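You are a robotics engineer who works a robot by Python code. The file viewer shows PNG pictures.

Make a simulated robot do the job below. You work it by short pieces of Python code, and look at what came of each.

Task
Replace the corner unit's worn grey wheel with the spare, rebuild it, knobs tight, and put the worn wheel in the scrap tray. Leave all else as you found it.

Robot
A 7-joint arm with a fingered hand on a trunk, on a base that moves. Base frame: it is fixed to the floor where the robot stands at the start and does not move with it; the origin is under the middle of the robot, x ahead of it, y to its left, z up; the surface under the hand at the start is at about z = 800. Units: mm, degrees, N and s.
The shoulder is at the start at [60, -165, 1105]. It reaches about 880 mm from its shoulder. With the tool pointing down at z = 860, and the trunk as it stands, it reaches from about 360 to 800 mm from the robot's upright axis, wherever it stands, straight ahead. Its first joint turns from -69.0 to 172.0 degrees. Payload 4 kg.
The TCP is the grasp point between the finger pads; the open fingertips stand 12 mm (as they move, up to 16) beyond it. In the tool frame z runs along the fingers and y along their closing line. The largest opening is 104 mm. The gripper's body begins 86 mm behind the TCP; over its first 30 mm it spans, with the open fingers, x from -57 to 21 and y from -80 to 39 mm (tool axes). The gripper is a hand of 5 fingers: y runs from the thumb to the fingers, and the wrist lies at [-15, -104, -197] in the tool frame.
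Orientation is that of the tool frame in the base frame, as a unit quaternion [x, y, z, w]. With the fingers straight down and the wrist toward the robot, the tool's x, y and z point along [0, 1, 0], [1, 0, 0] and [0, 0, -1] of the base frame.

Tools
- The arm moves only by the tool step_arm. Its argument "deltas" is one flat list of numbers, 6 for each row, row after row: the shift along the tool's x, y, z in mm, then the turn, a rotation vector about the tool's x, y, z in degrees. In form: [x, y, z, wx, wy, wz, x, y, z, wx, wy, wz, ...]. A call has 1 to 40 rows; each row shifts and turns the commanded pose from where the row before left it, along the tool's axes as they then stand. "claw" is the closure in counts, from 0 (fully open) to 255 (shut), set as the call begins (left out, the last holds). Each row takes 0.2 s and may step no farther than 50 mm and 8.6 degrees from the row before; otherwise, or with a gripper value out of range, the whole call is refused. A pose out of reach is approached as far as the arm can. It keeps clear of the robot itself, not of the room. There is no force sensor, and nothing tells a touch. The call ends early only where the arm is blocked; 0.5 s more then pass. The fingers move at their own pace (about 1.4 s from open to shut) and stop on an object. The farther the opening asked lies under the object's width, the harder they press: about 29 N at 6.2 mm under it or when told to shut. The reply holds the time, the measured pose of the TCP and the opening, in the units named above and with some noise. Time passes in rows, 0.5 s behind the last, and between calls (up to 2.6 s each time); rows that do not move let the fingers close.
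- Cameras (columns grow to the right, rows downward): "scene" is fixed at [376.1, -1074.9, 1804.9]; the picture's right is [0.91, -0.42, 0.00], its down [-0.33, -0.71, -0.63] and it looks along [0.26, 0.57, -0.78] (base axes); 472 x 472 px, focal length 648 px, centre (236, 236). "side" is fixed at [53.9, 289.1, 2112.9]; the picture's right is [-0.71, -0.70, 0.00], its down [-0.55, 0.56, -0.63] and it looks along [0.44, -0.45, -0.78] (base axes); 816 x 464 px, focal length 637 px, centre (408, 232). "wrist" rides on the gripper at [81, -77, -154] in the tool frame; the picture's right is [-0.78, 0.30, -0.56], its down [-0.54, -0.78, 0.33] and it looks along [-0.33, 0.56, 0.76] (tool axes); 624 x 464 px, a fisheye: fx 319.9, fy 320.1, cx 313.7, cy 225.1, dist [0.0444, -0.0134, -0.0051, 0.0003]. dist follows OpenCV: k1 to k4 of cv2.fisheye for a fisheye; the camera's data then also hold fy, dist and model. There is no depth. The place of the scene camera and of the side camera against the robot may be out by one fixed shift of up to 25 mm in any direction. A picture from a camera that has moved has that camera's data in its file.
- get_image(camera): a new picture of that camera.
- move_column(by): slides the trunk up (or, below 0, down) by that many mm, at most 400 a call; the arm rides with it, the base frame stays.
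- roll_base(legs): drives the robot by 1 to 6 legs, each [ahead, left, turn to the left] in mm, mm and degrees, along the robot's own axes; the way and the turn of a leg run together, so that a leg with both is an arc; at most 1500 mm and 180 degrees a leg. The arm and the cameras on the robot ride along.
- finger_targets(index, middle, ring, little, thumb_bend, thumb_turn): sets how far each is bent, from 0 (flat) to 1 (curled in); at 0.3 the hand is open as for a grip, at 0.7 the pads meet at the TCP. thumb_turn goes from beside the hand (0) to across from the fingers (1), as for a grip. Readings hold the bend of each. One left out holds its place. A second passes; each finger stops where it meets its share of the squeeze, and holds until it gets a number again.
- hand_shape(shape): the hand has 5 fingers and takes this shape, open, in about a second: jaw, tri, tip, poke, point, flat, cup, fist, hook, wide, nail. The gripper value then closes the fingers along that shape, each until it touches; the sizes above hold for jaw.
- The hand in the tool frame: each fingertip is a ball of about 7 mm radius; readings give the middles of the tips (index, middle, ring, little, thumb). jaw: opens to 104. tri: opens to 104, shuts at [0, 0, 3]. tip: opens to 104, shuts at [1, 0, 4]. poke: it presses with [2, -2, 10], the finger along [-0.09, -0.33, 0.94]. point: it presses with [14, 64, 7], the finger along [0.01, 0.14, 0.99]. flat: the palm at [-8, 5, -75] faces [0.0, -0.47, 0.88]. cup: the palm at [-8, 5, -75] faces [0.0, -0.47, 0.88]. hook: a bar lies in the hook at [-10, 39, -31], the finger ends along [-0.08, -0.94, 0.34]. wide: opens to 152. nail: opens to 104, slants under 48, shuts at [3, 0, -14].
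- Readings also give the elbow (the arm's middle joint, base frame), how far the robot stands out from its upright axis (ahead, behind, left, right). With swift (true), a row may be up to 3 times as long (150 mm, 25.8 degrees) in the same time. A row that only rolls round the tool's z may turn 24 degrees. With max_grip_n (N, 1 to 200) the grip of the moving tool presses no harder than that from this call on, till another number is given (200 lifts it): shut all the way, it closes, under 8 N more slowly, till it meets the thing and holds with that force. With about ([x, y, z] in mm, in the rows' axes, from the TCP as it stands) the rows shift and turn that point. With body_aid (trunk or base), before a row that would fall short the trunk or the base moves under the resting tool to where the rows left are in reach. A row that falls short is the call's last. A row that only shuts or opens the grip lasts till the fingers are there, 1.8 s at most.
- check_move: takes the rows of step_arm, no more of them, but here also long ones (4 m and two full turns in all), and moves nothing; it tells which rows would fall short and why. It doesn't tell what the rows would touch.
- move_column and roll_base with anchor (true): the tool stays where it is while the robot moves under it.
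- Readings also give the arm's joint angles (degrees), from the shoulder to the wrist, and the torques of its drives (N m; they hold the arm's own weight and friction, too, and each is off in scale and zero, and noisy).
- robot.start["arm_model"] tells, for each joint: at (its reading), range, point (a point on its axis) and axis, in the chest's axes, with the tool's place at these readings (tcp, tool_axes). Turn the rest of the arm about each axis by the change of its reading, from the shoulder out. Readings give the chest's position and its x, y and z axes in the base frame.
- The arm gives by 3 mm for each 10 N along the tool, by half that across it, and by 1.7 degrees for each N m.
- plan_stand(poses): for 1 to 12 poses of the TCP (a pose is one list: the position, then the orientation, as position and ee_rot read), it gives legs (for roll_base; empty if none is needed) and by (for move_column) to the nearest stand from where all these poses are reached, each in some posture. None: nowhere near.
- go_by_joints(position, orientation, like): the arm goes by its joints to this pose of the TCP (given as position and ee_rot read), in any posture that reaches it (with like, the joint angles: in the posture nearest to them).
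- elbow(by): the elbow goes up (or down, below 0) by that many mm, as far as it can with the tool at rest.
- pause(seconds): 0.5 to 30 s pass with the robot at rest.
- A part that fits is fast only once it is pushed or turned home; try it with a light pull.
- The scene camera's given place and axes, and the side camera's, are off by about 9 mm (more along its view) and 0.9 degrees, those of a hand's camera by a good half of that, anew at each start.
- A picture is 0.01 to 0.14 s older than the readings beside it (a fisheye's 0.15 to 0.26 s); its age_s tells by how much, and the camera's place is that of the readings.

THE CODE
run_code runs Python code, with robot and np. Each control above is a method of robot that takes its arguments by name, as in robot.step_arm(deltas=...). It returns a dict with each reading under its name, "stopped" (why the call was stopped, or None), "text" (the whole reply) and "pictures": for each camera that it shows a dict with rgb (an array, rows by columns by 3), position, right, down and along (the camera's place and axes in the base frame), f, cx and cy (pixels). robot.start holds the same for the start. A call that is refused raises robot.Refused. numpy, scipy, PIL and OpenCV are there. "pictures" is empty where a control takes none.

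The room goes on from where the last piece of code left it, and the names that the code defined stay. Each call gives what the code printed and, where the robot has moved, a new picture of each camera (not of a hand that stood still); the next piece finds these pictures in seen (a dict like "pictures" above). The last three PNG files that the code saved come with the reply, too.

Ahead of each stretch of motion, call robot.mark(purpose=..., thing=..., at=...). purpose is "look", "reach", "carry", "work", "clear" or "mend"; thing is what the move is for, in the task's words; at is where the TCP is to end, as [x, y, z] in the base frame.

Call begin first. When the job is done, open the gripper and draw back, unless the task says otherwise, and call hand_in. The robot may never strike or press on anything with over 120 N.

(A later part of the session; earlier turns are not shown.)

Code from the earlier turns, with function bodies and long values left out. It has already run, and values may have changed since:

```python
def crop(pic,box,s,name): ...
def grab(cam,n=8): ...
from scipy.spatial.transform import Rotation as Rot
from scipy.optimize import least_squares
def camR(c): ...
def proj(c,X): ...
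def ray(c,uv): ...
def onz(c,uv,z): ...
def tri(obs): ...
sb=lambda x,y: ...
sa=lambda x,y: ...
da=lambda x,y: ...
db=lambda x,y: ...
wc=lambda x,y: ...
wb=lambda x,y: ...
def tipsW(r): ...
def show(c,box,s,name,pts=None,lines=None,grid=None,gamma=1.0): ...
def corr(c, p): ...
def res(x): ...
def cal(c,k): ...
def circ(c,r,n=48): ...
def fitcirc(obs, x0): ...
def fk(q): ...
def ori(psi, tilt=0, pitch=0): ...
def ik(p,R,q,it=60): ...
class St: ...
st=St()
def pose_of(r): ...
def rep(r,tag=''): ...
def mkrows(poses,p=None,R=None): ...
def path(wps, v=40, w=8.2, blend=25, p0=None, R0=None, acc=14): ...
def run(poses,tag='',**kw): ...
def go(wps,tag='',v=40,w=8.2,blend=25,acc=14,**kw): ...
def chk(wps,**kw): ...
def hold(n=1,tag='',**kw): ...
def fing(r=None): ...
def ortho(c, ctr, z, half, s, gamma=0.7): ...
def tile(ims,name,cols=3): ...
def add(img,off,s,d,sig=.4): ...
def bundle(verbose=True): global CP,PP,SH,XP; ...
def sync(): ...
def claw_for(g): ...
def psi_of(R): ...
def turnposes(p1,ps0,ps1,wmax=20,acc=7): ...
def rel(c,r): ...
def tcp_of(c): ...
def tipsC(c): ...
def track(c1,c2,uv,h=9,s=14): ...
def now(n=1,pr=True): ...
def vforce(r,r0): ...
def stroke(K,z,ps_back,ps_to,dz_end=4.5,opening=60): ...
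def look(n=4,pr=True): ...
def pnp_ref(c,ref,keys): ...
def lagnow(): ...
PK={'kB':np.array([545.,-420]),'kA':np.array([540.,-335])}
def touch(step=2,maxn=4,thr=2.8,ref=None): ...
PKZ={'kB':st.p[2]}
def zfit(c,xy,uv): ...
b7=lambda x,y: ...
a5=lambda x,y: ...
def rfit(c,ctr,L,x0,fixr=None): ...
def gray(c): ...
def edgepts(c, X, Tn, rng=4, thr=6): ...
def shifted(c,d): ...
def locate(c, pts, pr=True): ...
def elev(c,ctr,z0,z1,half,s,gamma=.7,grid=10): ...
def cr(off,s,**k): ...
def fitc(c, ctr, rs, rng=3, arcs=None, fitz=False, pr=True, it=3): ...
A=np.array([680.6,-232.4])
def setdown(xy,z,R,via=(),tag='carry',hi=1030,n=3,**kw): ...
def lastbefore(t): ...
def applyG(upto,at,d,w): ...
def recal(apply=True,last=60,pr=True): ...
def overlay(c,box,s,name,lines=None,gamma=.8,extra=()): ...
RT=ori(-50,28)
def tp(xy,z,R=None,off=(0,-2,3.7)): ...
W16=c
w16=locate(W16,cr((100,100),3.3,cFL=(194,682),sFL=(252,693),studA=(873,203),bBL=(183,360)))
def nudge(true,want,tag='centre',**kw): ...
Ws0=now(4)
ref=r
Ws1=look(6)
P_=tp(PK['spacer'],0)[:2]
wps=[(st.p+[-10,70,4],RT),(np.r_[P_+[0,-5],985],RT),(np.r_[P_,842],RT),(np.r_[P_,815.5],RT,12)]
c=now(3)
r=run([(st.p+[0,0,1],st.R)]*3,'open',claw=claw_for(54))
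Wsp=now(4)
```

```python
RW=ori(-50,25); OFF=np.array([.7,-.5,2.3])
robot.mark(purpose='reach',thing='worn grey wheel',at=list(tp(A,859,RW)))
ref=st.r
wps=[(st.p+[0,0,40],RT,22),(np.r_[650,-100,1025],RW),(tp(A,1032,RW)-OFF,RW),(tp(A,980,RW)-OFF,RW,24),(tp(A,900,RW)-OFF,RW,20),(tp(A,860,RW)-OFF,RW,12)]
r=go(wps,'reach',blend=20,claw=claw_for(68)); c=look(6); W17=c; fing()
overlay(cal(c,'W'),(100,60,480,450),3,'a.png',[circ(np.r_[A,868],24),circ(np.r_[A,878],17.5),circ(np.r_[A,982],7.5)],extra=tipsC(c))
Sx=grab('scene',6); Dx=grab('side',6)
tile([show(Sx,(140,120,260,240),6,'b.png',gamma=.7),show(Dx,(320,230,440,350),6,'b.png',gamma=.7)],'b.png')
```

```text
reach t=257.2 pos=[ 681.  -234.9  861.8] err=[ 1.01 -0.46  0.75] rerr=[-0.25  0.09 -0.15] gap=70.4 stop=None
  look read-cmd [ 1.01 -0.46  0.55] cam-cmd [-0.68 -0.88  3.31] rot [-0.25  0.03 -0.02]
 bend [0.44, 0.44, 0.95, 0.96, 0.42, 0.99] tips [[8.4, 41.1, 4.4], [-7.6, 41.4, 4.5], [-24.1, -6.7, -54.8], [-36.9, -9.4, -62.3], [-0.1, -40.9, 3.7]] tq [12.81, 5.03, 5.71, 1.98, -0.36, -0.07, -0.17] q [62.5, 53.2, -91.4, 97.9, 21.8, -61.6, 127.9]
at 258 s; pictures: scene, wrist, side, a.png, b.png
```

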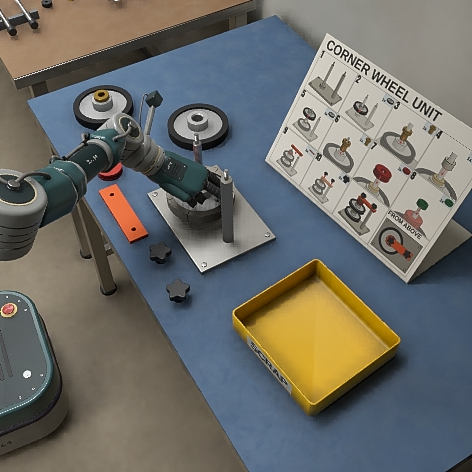

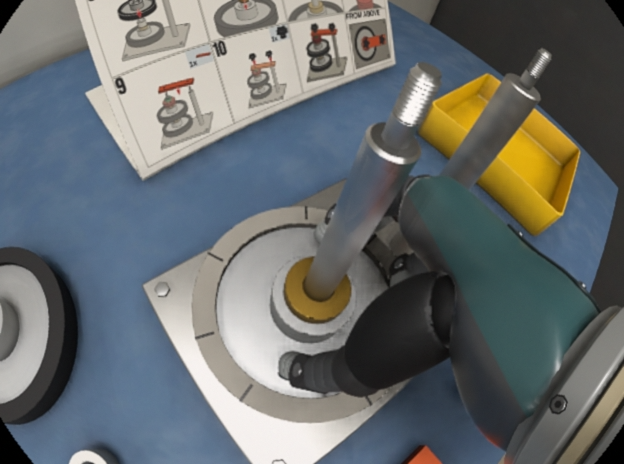

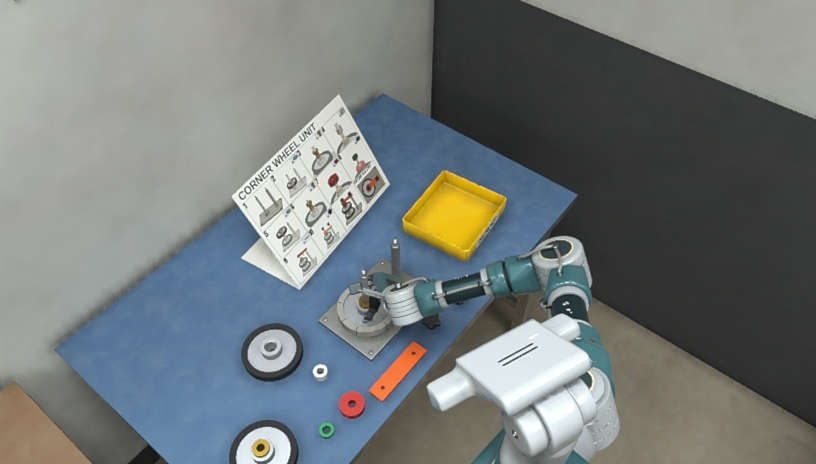

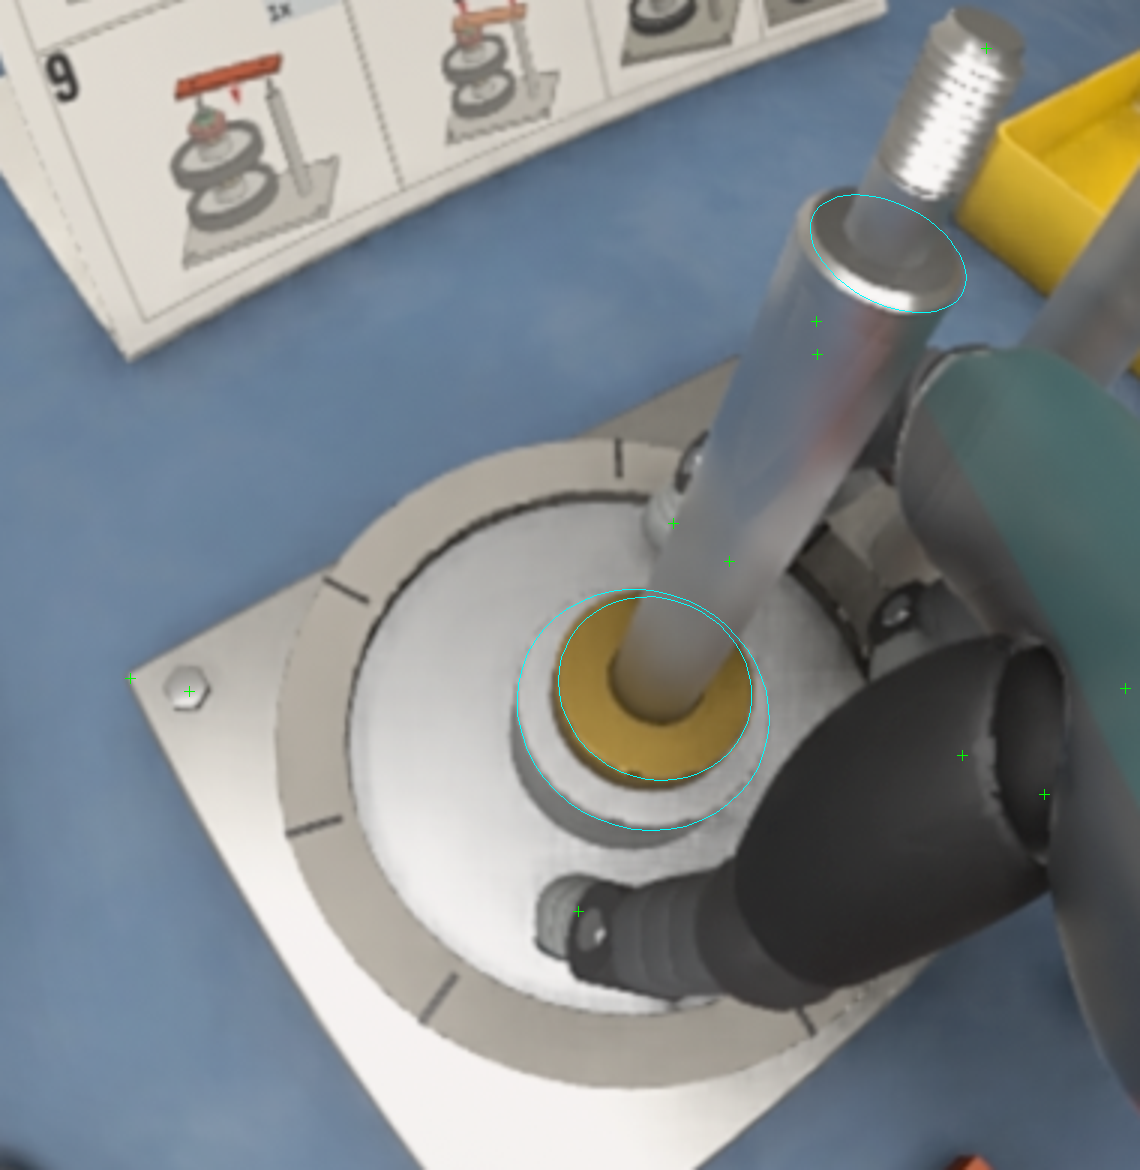

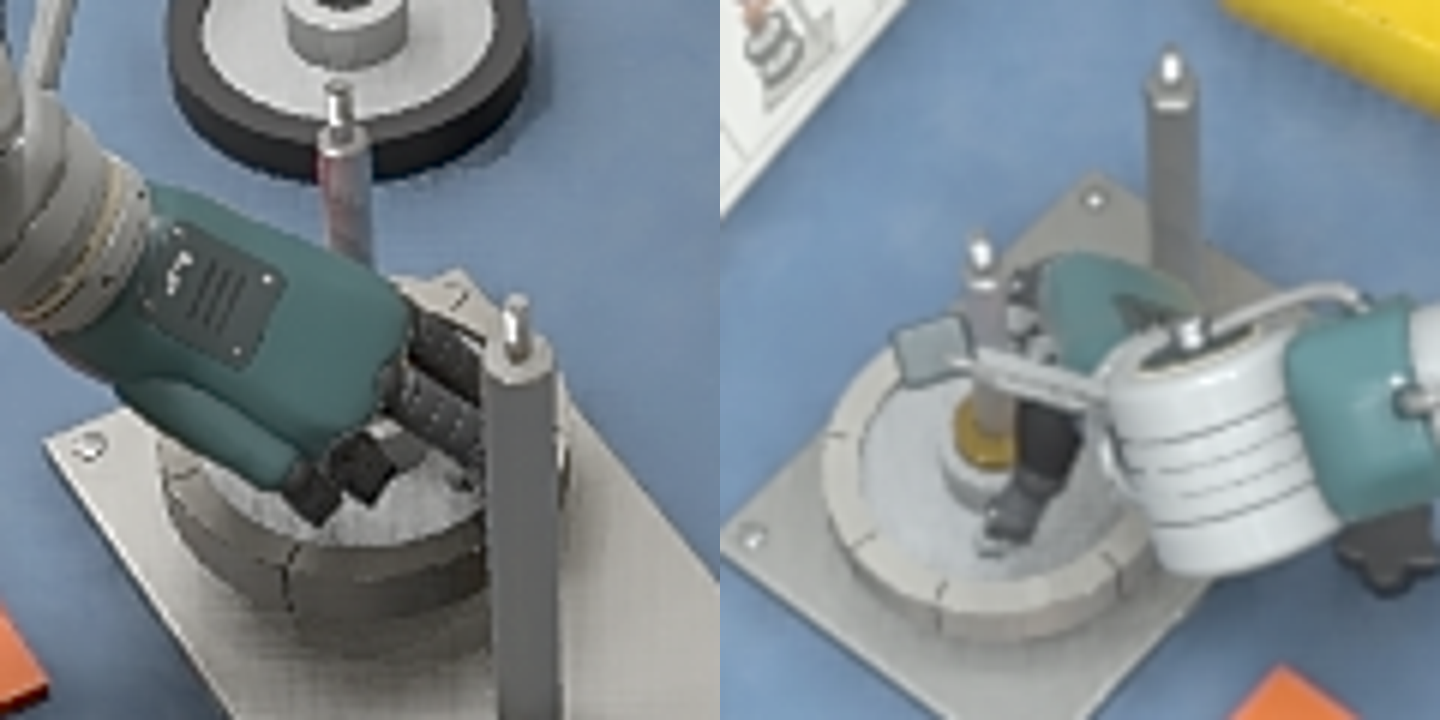

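```python
w17=locate(W17,cr((100,60),3,cFL=(128,674),sFL=(187,688),studA=(985,32),bBL=(130,361)))
fitc(w17,A,[(851.5,70.3,20,200)],fitz=True); fitc(w17,A,[(868,24,90,260)]); fitc(w17,A,[(878,17.5,60,300)])
r=nudge(w17['tcp']*[1,1,0]+[0,0,(w17['tcp'][2]+st.r['position'][2])/2],tp(A,859,RW))
r=hold(1,'grip',claw=255,max_grip_n=200); fing(); Ww0=now(4); ref=r
robot.mark(purpose='carry',thing='worn grey wheel',at=[760,150,838])
r=go([(st.p+[0,0,30],RW,10)],'lift0',acc=4); fing(); print(vforce(r,ref)[1]); c=now(3)
tile([show(k,(170,180,430,440),3,'a.png',gamma=.9) for k in(Ww0,c)],'a.png')
```

```text
locate shift [-0.71  0.01 -1.01] res [ 0.1  0.2  0.3 -0.  -0.   0.1 -0.9 -2. ] tcp [ 678.6  -235.31  863.35]
  fitc [ 680.43 -232.72    0.45] n 49 med 0.12
  fitc [ 680.84 -232.18    0.  ] n 49 med 0.3
  fitc [ 679.64 -232.18    0.  ] n 45 med 0.34
  nudge [ 2.09  0.38 -0.12]
centre t=258.2 pos=[ 681.1 -236.   862. ] err=[-0.97 -1.94  1.07] rerr=[-0.42 -0.09 -0.21] gap=70.4 stop=None
grip t=260.0 pos=[ 683.1 -236.2  862. ] err=[ 1.03 -2.14  1.07] rerr=[-0.42 -0.09 -0.21] gap=44.3 stop=None
 bend [0.56, 0.53, 0.95, 0.96, 0.48, 1.0] tips [[8.5, 24.3, 5.0], [-7.3, 29.3, 5.0], [-24.1, -6.7, -54.8], [-36.9, -9.4, -62.3], [-0.3, -35.1, 3.1]] tq [11.75, 2.73, 5.38, 3.06, 0.07, 0.36, -0.11] q [62.6, 53.0, -91.3, 97.5, 21.9, -61.7, 127.7]
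  true [ 681.81 -237.17  863.83] true-cmd [-0.26 -3.11  2.9 ] rot [-0.42 -0.08 -0.2 ]
lift0 t=261.5 pos=[ 682.4 -233.9  891.6] err=[0.33 0.16 0.67] rerr=[-0.18  0.23 -0.12] gap=30.4 stop=None
 bend [0.58, 0.58, 1.0, 1.0, 0.57, 1.0] tips [[8.7, 21.8, 3.8], [-8.2, 22.2, 3.2], [-25.4, -6.7, -63.1], [-35.5, -7.0, -68.4], [-0.3, -32.4, 2.3]] tq [18.16, 3.4, 10.58, 3.06, -1.58, 0.7, 0.1] q [64.8, 54.7, -89.5, 101.0, 25.2, -64.6, 125.0]
[ 3.06 -0.78 10.1 ]
  true [ 681.63 -235.11  893.67] true-cmd [-0.45 -1.05  2.74] rot [-0.23  0.38 -0.12]
at 262 s; pictures: scene, wrist, side, a.png
```

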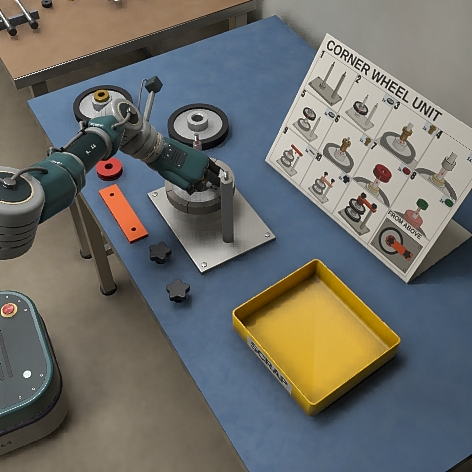

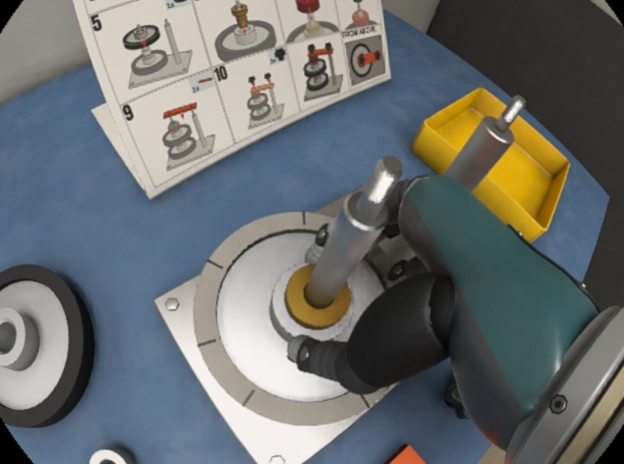

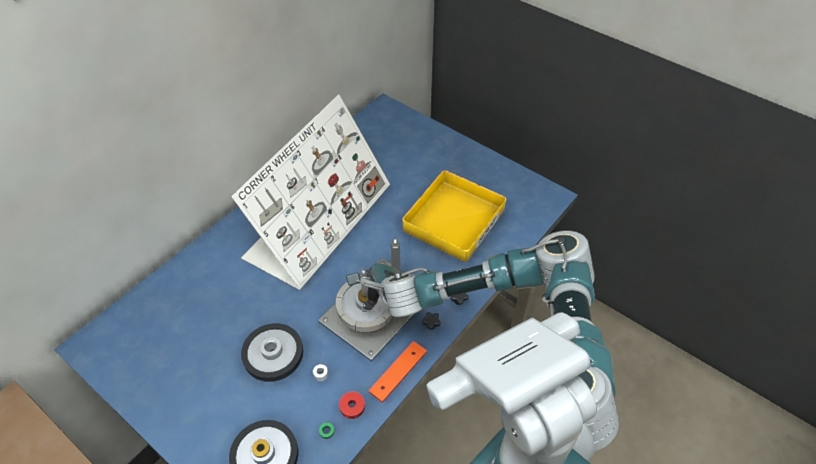

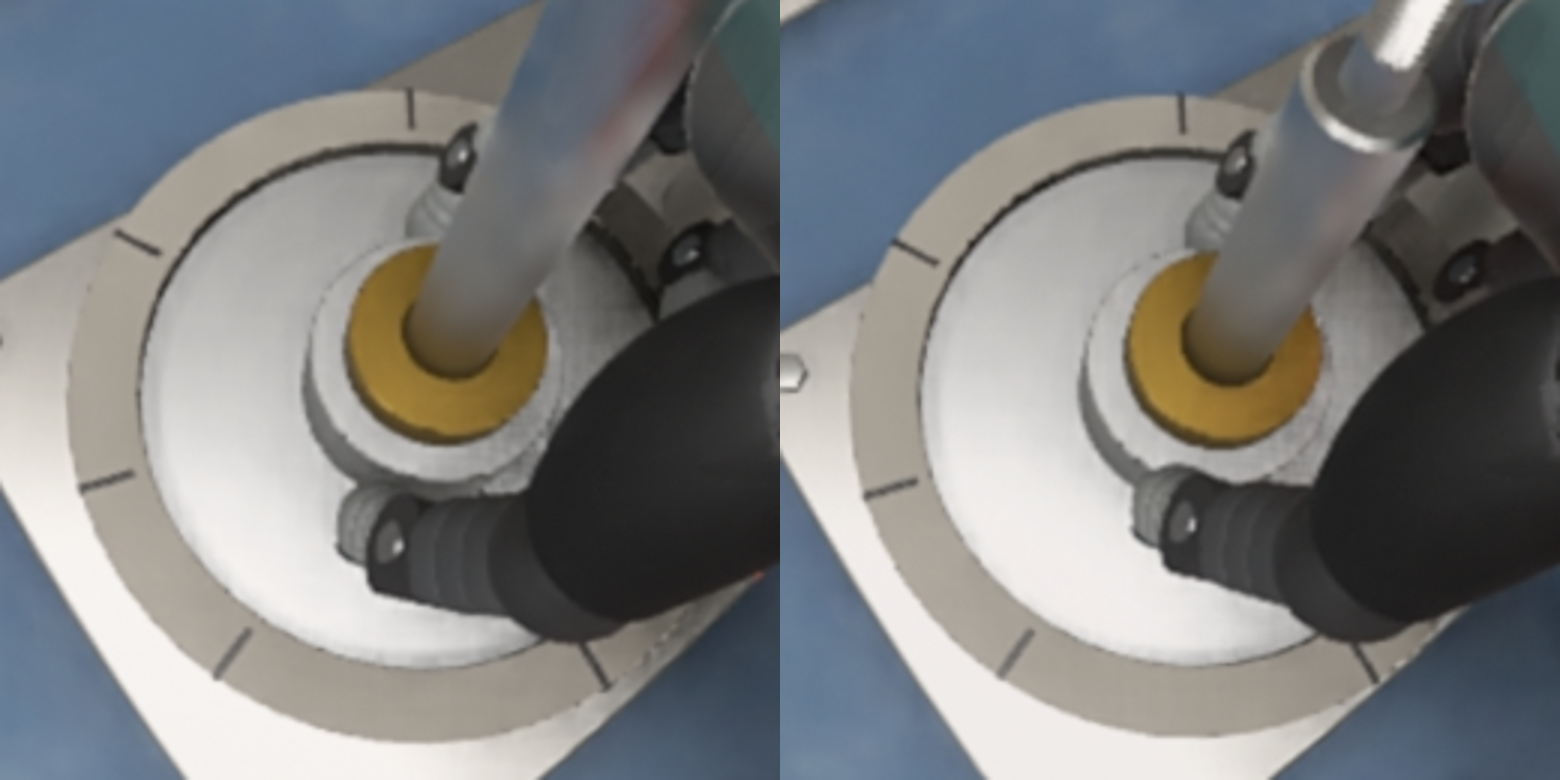

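```python
def toolcam(c,R=None):
    # the camera with the TCP at the origin, base axes as commanded
    w=cal(c,'W'); p,Rt=tcp_of(c); q=dict(w); q['position']=w['position']-p; return q
def fit5(c,p0,rs,rng=4,it=4,tilt=True,pr=True,fixz=False):
    # axis point p0 (level 0); rs: (dz, r, a0, a1); fits xyz and the lean (deg about base x,y)
    p=np.r_[p0,0,0.]
    def mk(q,L): return Rot.from_rotvec(np.radians([q[3],q[4],0])).apply(L)+q[:3]
    for k in range(it):
        E=[]
        for z,r_,*ar in rs:
            t=np.radians(np.linspace(*(ar or(0,360)),60,endpoint=False)); L=np.c_[r_*np.cos(t),r_*np.sin(t),0*t+z]; Tn=np.c_[-np.sin(t),np.cos(t),0*t]
            uv,n,ok=edgepts(c,mk(p,L),Tn,rng if k<2 else 2); E.append((L[ok],uv[ok],n[ok]))
        L=np.vstack([e[0] for e in E]);uv=np.vstack([e[1] for e in E]);n=np.vstack([e[2] for e in E])
        f=lambda q:np.r_[((proj(c,mk(q,L))-uv)*n).sum(1),q[3:]*(0.02 if tilt else 30),(q[2]-p0[2])*(30 if fixz else .01)]
        s=least_squares(f,p,loss='cauchy',f_scale=.4); p=s.x
    if pr: print('  fit5',p,'n',len(L),'med',np.median(np.abs(s.fun)).round(2))
    return p,[mk(p,circ([0,0,z],r_)) for z,r_,*ar in rs]
RS=[(-16.5,70.3,-20,205),(-16.5,56,90,205),(-21,56,-30,40),(10,17.5,50,280)]
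Ww05=c; ims=[]
for k in(Ww0,c):
    q=toolcam(k); p,L=fit5(q,np.array([0,2.5,5.]),RS); ims.append(show(q,(170,180,430,440),3,'a.png',lines=L))
tile(ims,'a.png')
```

```text
fit5 [-1.07  3.54  3.39 -0.08 -1.07] n 204 med 0.16
  fit5 [-0.73  4.3  -3.35 -1.79 -3.29] n 198 med 0.2
at 262 s; pictures: a.png
```

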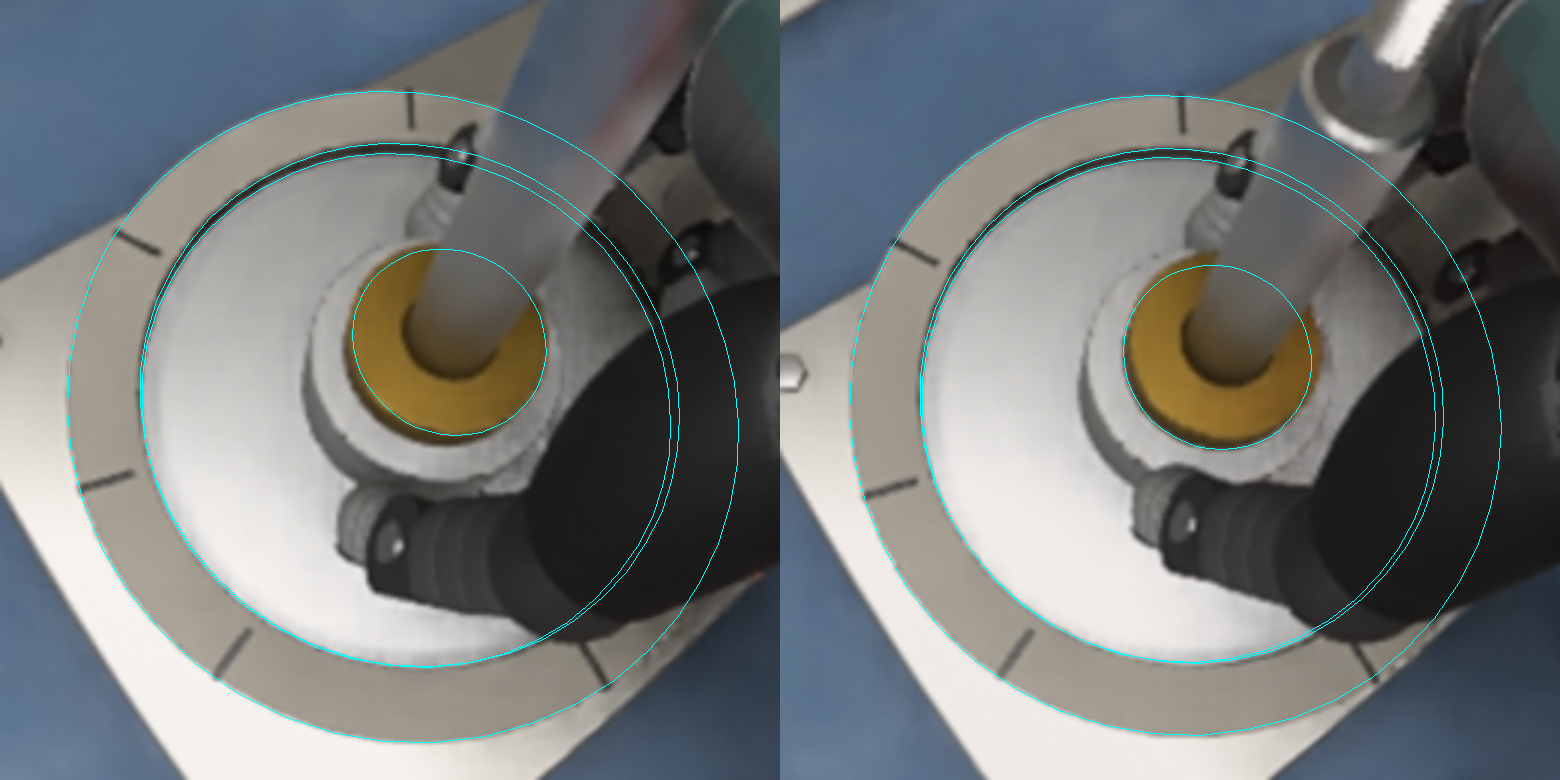

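```python
for k in(W17,Ww0,Ww05):
    q=toolcam(k); p,L=fit5(q,np.array([0,3,2.]),RS[:3],tilt=False)
    tt=np.array(k['r']['fingertips'])@tcp_of(k)[1].T; print(tt[[0,1,4]]-p[:3])
Sx=grab('scene',8); Dx=grab('side',8)
tile([show(cal(Sx,'S'),(150,140,250,240),7,'b.png',gamma=.7,lines=[circ(np.r_[A,z],70.3) for z in(881.5,857.5)]),show(cal(Dx,'D'),(325,250,425,350),7,'b.png',gamma=.7,lines=[circ(np.r_[A,z],70.3) for z in(881.5,)])],'b.png')
```

```text
fit5 [ 1.86  2.82  4.85 -0.   -0.  ] n 146 med 0.13
[[ 31.8  -28.24  -5.19]
 [ 20.91 -37.78 -11.99]
 [-27.02  29.45  -8.37]]
  fit5 [-0.67  3.57  4.33 -0.   -0.  ] n 154 med 0.13
[[ 23.77 -15.96  -5.15]
 [ 15.97 -29.02 -11.74]
 [-20.99  24.04  -7.5 ]]
  fit5 [ 0.05  3.57  0.47 -0.   -0.  ] n 159 med 0.25
[[ 21.21 -14.22  -0.34]
 [  9.47 -24.53  -6.82]
 [-20.3   21.73  -2.65]]
at 262 s; pictures: b.png
```

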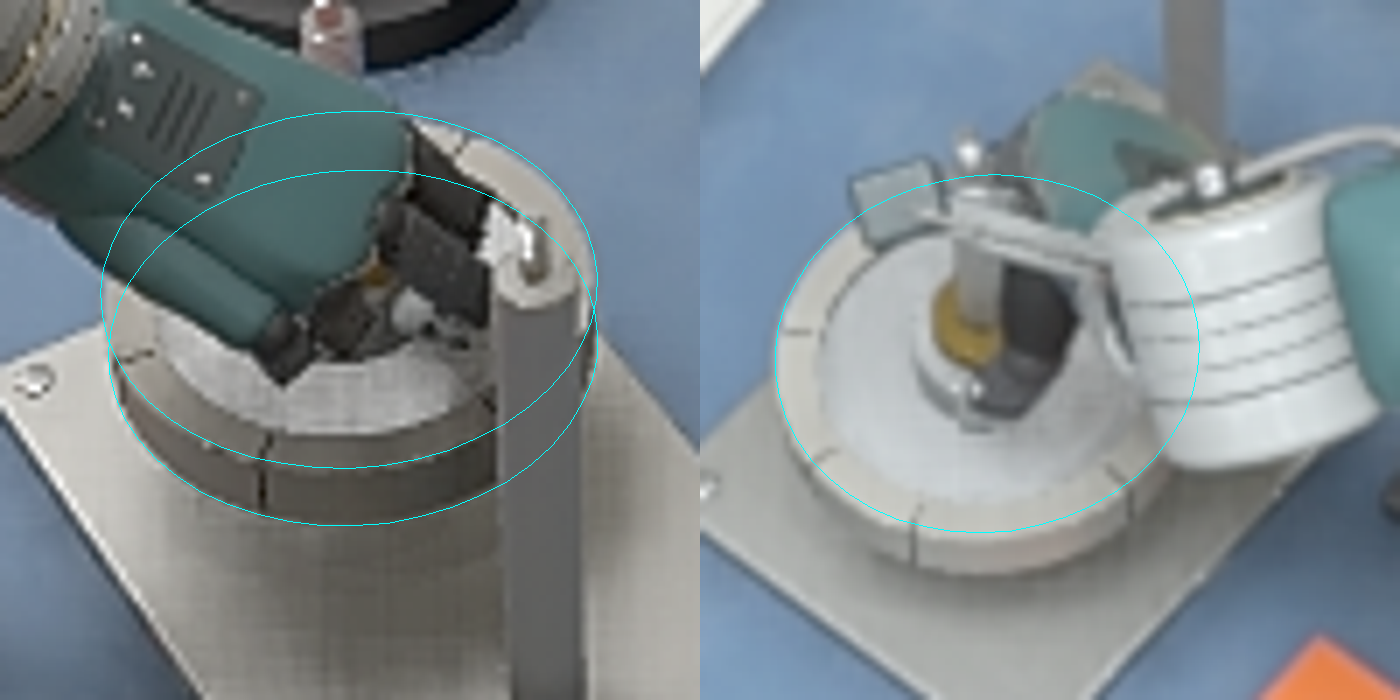

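```python
def grip(n=200,claw=255):
    r=hold(1,'grip',claw=claw,max_grip_n=n)
    for i in range(3):
        g=r['finger_gap']; 
        if r['bend'][2]>=.985 or r['shape']!='tri': break
        r=hold(2,'grip')
    fing(); return r
robot.mark(purpose='mend',thing='worn grey wheel',at=list(tp(A,859,RW)))
p0=st.p.copy()
r=go([(p0+[0,0,-26.5],RW,10)],'lower',acc=4)
r=hold(1,'open',claw=claw_for(56))
r=run([(st.p+[-.5,.7,-2.5],RW),(st.p+[-.8,1.2,-4],RW)],'centre')
r=grip(); ref=r; Ww0=now(4)
p,L=fit5(toolcam(Ww0),np.array([0,3,4.]),RS[:3],tilt=False)
robot.mark(purpose='carry',thing='worn grey wheel',at=[760,150,838])
r=go([(st.p+[0,0,30],RW,10)],'lift0',acc=4); fing(); print(vforce(r,ref)[1]); c=now(4)
p,L=fit5(toolcam(c),np.array([0,3,4.]),RS[:3],tilt=False)
tile([show(k,(170,180,430,440),3,'a.png',gamma=.9) for k in(Ww0,c)],'a.png')
```

```text
lower t=262.8 pos=[ 682.7 -236.5  867.7] err=[ 0.63 -2.44  3.27] rerr=[-0.27  0.08 -0.05] gap=30.2 stop=None
open t=264.4 pos=[ 682.  -234.3  866. ] err=[-0.07 -0.24  1.57] rerr=[-0.17  0.12 -0.03] gap=56.6 stop=None
centre t=265.0 pos=[ 682.3 -234.   862.1] err=[ 1.03 -1.14  1.67] rerr=[-0.13  0.16 -0.27] gap=56.6 stop=None
grip t=266.0 pos=[ 682.7 -234.   862.1] err=[ 1.43 -1.14  1.67] rerr=[-0.27  0.08 -0.05] gap=45.2 stop=None
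grip t=266.9 pos=[ 683.1 -232.7  860.7] err=[1.83 0.16 0.27] rerr=[-0.17  0.12 -0.03] gap=36.0 stop=None
grip t=267.6 pos=[ 683.1 -232.7  860.8] err=[1.83 0.16 0.37] rerr=[-0.17  0.12 -0.03] gap=34.5 stop=None
 bend [0.56, 0.57, 1.0, 1.0, 0.55, 1.0] tips [[8.1, 25.4, 3.7], [-8.9, 25.0, 2.5], [-24.7, -5.8, -64.3], [-36.3, -5.9, -69.9], [-0.9, -29.3, 3.0]] tq [13.08, 4.34, 6.3, 2.4, -0.36, 0.09, -0.15] q [62.6, 52.9, -91.0, 97.6, 22.3, -61.8, 127.3]
  true [ 680.49 -232.76  863.36] true-cmd [-0.79  0.1   2.93] rot [-0.1   0.2  -0.03]
  fit5 [ 0.62  1.54  4.52 -0.   -0.  ] n 153 med 0.14
lift0 t=269.0 pos=[ 681.2 -233.3  891.2] err=[-0.07 -0.44  0.77] rerr=[-0.18  0.23 -0.12] gap=34.0 stop=None
 bend [0.57, 0.57, 1.0, 1.0, 0.57, 1.0] tips [[8.1, 25.4, 3.7], [-9.5, 24.1, 4.2], [-25.5, -3.8, -66.4], [-37.2, -6.0, -70.9], [-1.0, -30.0, 2.6]] tq [18.6, 4.51, 10.22, 2.66, -1.56, 0.28, -0.02] q [65.7, 54.5, -90.6, 101.0, 25.4, -64.4, 125.5]
[ 1.16 -0.35  8.99]
  true [ 681.18 -235.53  892.61] true-cmd [-0.09 -2.67  2.18] rot [-0.18  0.26 -0.04]
  fit5 [ 0.32  1.44  4.12 -0.   -0.  ] n 158 med 0.14
at 269 s; pictures: scene, wrist, side, a.png
```

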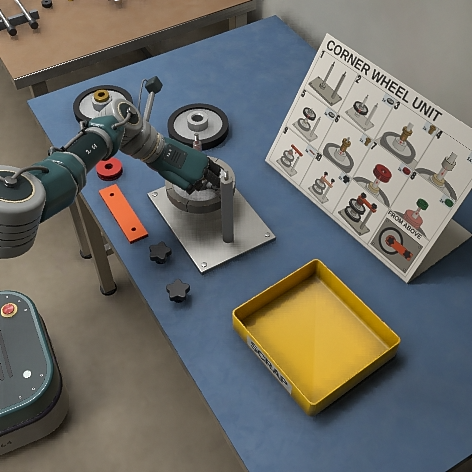

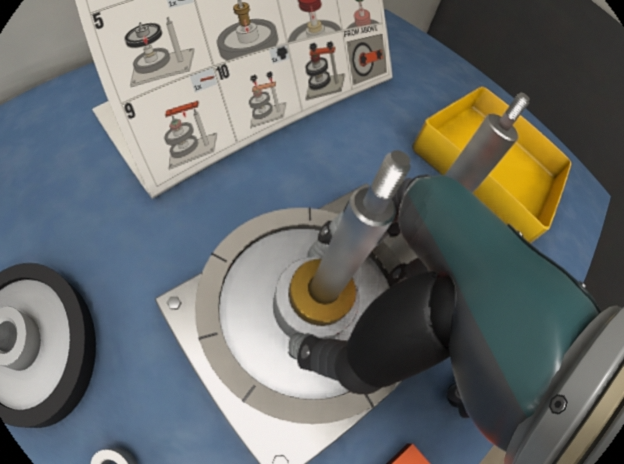

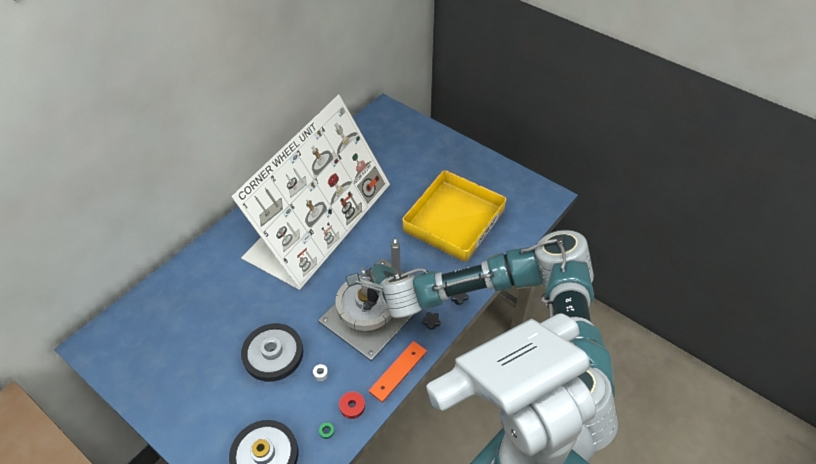

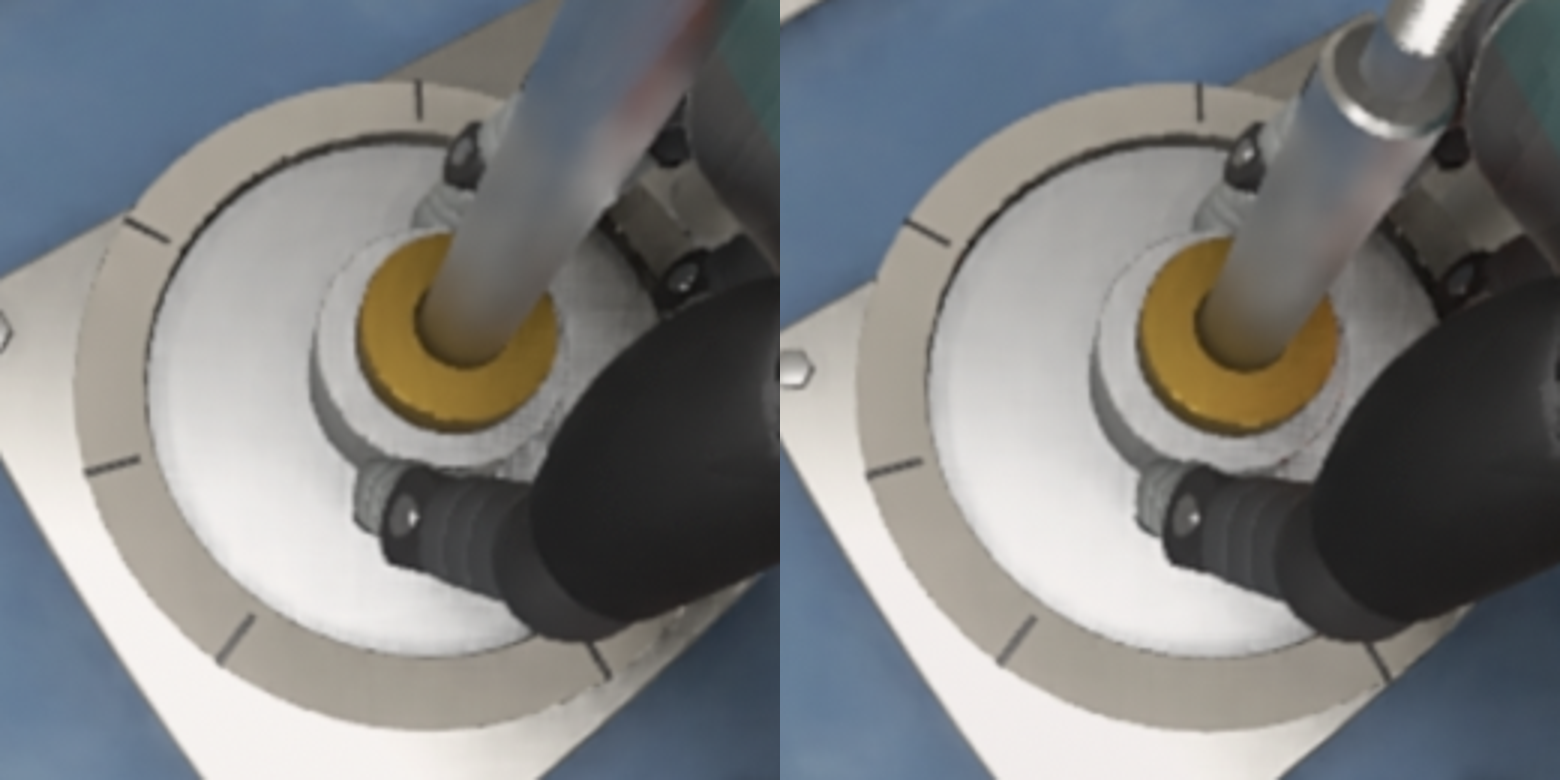

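```python
r=go([(np.r_[st.p[:2],1051],RW,18)],'lift',acc=6); fing(); Ww1=look(6)
RS=[(-16.5,70.3,-20,205),(-16.5,56,90,205),(-21,56,-30,40)]
p,L=fit5(toolcam(Ww0),np.array([0,3,4.]),RS); p,L=fit5(toolcam(Ww1),np.array([0,2,4.]),RS)
tile([show(Ww0,(170,180,430,440),3,'a.png',gamma=.9),show(toolcam(Ww1),(170,180,430,440),3,'a.png',gamma=.9,lines=L)],'a.png')
Sx=grab('scene',8); show(Sx,(140,80,290,280),5,'b.png',gamma=.8)
```

```text
lift t=271.8 pos=[ 683.7 -232.8 1051.8] err=[2.43 0.06 0.8 ] rerr=[-0.04  0.17 -0.11] gap=33.4 stop=None
 bend [0.57, 0.57, 1.0, 1.0, 0.55, 1.0] tips [[8.1, 25.4, 3.7], [-8.6, 23.6, 3.4], [-25.5, -3.8, -66.4], [-37.2, -6.0, -70.9], [-1.0, -30.0, 2.6]] tq [17.48, 1.41, 10.74, 0.94, -1.55, 0.69, -0.02] q [80.5, 59.0, -82.9, 110.1, 42.8, -78.2, 113.6]
  look read-cmd [2.43 0.16 0.7 ] cam-cmd [0.95 1.37 1.91] rot [-0.16  0.22 -0.11]
  fit5 [ 0.26  1.39  3.55  0.27 -1.02] n 154 med 0.11
  fit5 [ 0.55  1.88  3.65  0.8  -1.48] n 158 med 0.12
at 272 s; pictures: scene, wrist, side, a.png, b.png
```

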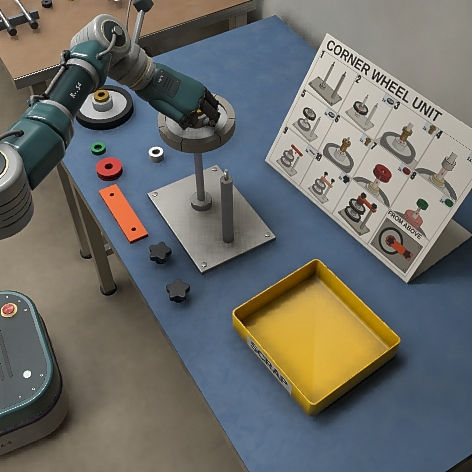

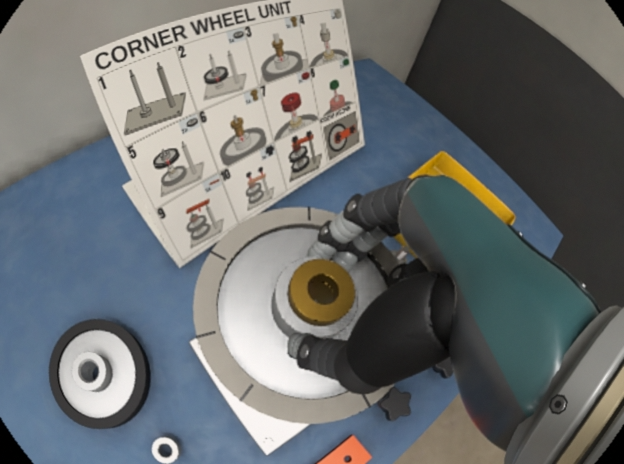

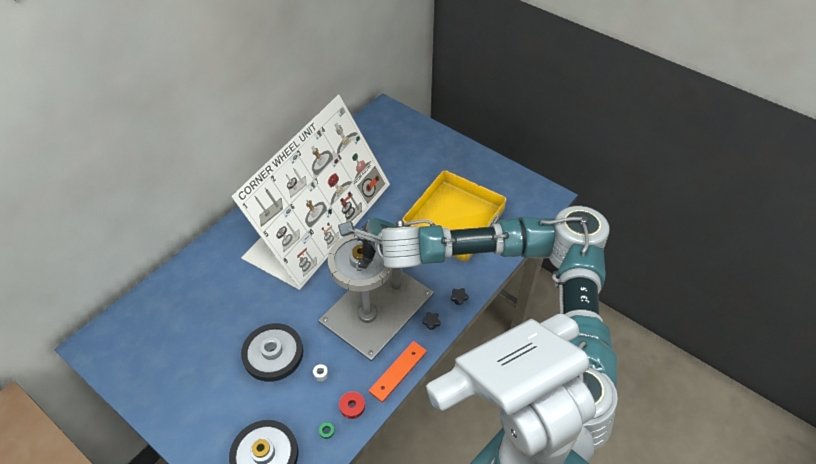

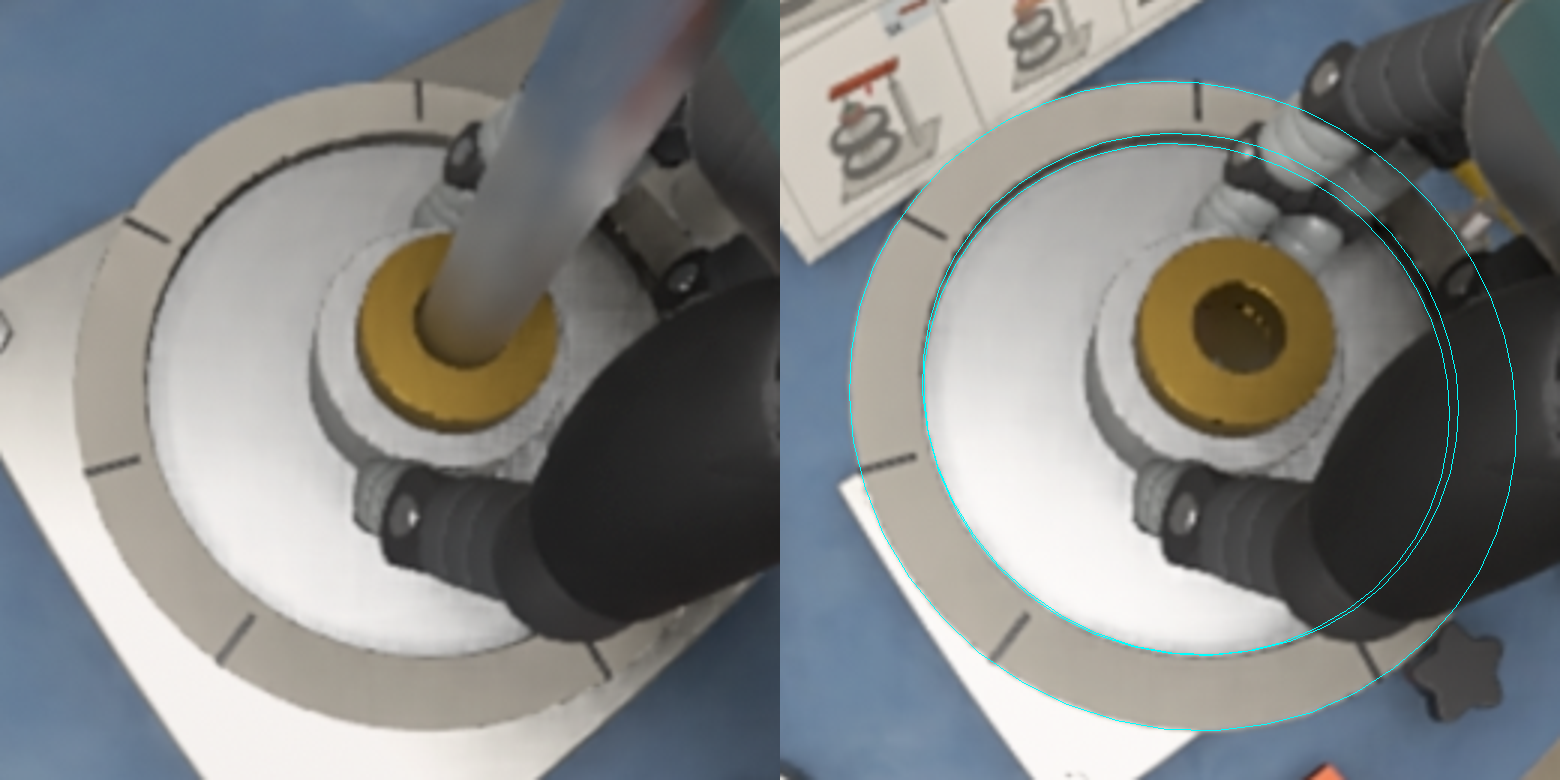

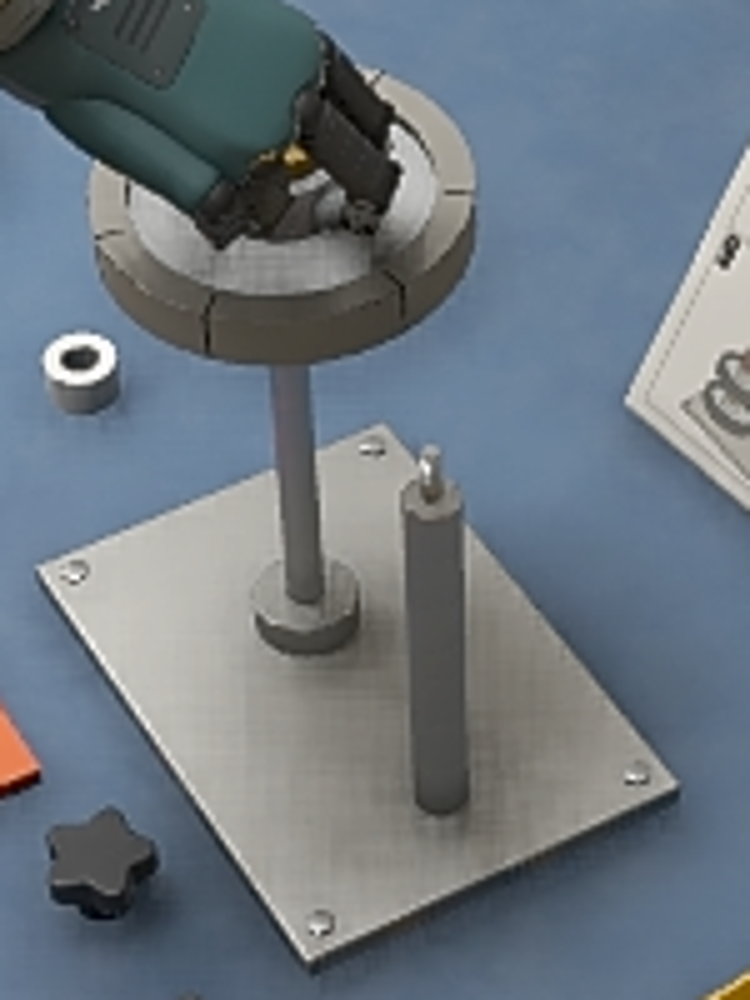

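```python
RP=ori(-35,25); P_=tp(PK['worn'],0,RP)[:2]
wps=[(st.p+[15,100,3],ori(-46,25)),(np.r_[P_+[-8,-40],950],RP),(np.r_[P_,866],RP),(np.r_[P_,838],RP,12)]
chk(wps)
r=go(wps,'carry',blend=25,acc=10); ref=r; touch(1.5,3,thr=3.5); fing(); c=now(3); print(st.p)
show(c,(170,180,430,440),3,'a.png',gamma=.8)
```

```text
17 every row is in reach
fingertips at the last pose, as now bent (base frame): [[787.0, 140.0, 839.0], [778.0, 129.0, 832.0], [729.0, 108.0, 889.0], [720.0, 99.0, 888.0], [737.0, 165.0, 836.0]]
carry t=277.0 pos=[762.  146.1 838.2] err=[ 1.26 -1.47  0.2 ] rerr=[ 0.02  0.01 -0.08] gap=33.2 stop=None
touch t=277.6 pos=[761.1 146.8 837.5] err=[ 0.36 -0.77  1.  ] rerr=[-0.15  0.05  0.01] gap=33.2 stop=None
   f [-0.24 -0.18 -0.77]
touch t=278.0 pos=[762.3 146.4 836.7] err=[ 1.56 -1.17  1.7 ] rerr=[-0.09 -0.02 -0.15] gap=33.2 stop=None
   f [ 0.61  0.9  -1.76]
touch t=278.7 pos=[761.5 147.8 835.7] err=[0.76 0.23 2.2 ] rerr=[-0.05  0.1   0.03] gap=33.0 stop=None
   f [-1.55 -0.29 -0.3 ]
 bend [0.57, 0.57, 1.0, 1.0, 0.55, 1.0] tips [[8.1, 25.4, 3.7], [-8.6, 23.6, 3.4], [-25.5, -3.8, -66.4], [-37.2, -6.0, -70.9], [-1.0, -30.0, 2.6]] tq [22.36, -4.47, 5.96, 2.17, -1.22, 0.32, -0.05] q [65.1, -4.9, -94.3, 48.3, 26.0, -58.7, 120.6]
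  true [761.96 147.65 837.07] true-cmd [1.22 0.08 3.57] rot [-0.03  0.05  0.02]
[760.74 147.57 833.5 ]
at 279 s; pictures: scene, wrist, side, a.png
```

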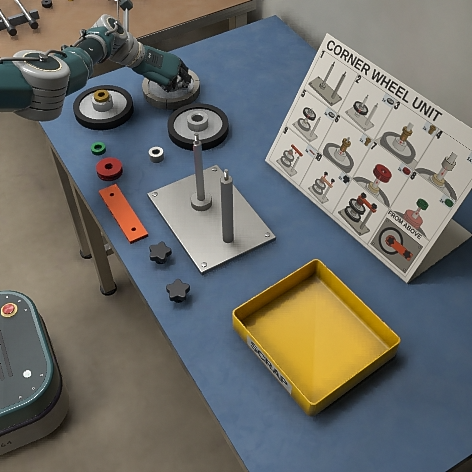

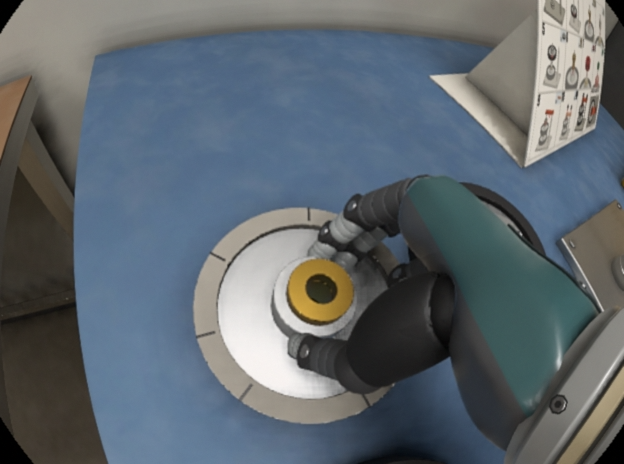

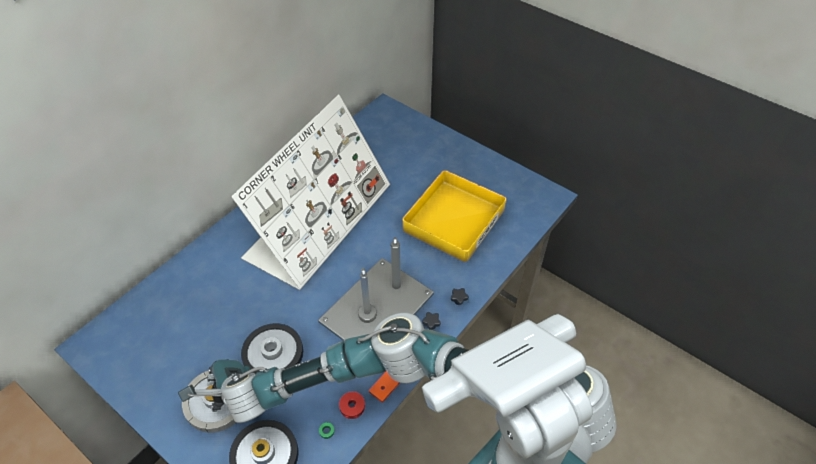

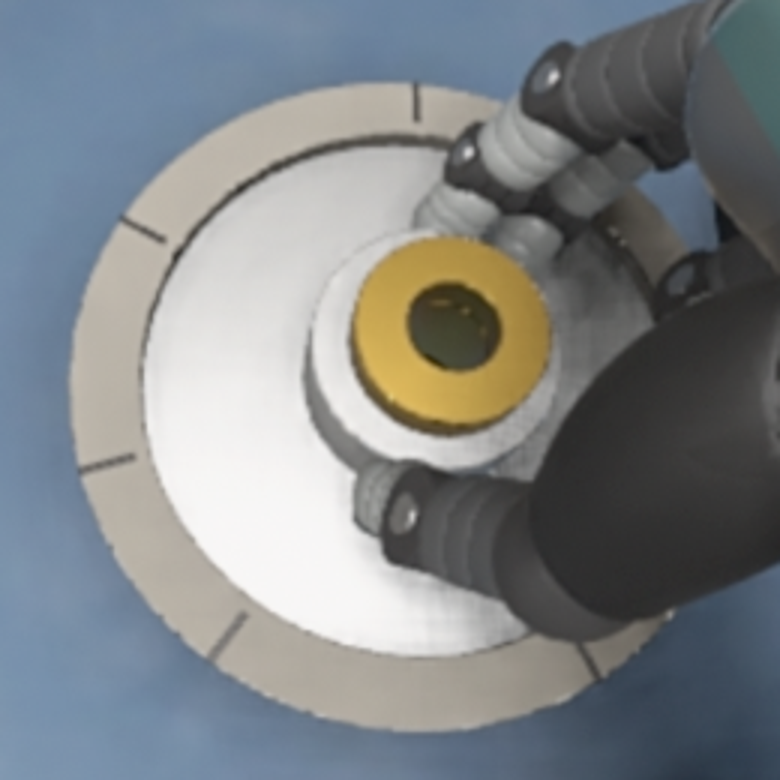

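```python
touch(1.5,1)
robot.mark(purpose='clear',thing='worn grey wheel',at=[760,150,855])
r=hold(1,'open',claw=claw_for(64)); c=now(3)
robot.mark(purpose='reach',thing='bushing in the worn wheel',at=[760,150,852])
RB=ori(-15); ctr=np.array([761.2,149.0]); OFF=np.array([1.,-.5,1.8])
wps=[(st.p+[0,0,12],ori(-33,21),8),(tp(ctr,849.5,RB)-OFF,RB,8)]
r=go(wps,'reach',blend=8,w=7); W18=look(6); fing()
RS0=[(-16.5,70.3,60,250),(-16.5,56,110,250),(-21,56,-10,70)]
q=toolcam(W18); p,L=fit5(q,np.array([0,0,-11.]),RS0,tilt=False,rng=6)
show(q,(150,170,430,450),4,'a.png',lines=L+[circ(p[:3],24),circ(p[:3]+[0,0,10],17.5),circ(p[:3]+[0,0,10],8.5)])
```

```text
touch t=279.1 pos=[763.  147.7 834.4] err=[2.26 0.13 2.4 ] rerr=[-0.15  0.05  0.01] gap=33.0 stop=None
   f [ 1.4   0.52 -3.31]
open t=280.8 pos=[762.9 147.9 833.2] err=[2.16 0.33 1.2 ] rerr=[-0.14 -0.2  -0.04] gap=66.3 stop=None
  true [762.04 147.97 835.18] true-cmd [1.3  0.4  3.18] rot [-0.13 -0.06  0.06]
reach t=282.7 pos=[763.1 147.9 851.1] err=[ 0.97 -1.08 -0.3 ] rerr=[-0.18 -0.14  0.05] gap=63.9 stop=None
  look read-cmd [ 1.07 -1.18 -0.4 ] cam-cmd [0.54 0.54 1.83] rot [-0.14 -0.21  0.18]
 bend [0.46, 0.45, 0.95, 0.96, 0.45, 1.0] tips [[8.9, 38.7, 4.3], [-8.4, 38.8, 4.3], [-25.0, -6.8, -55.3], [-36.4, -7.8, -61.7], [0.6, -40.2, 3.0]] tq [18.96, -3.18, 2.9, 1.61, -0.64, 0.26, -0.08] q [69.6, -17.0, -93.7, 27.1, 40.7, -60.0, 76.9]
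  fit5 [ -0.99   0.35 -12.91   0.    -0.  ] n 146 med 0.2
at 283 s; pictures: scene, wrist, side, a.png
```

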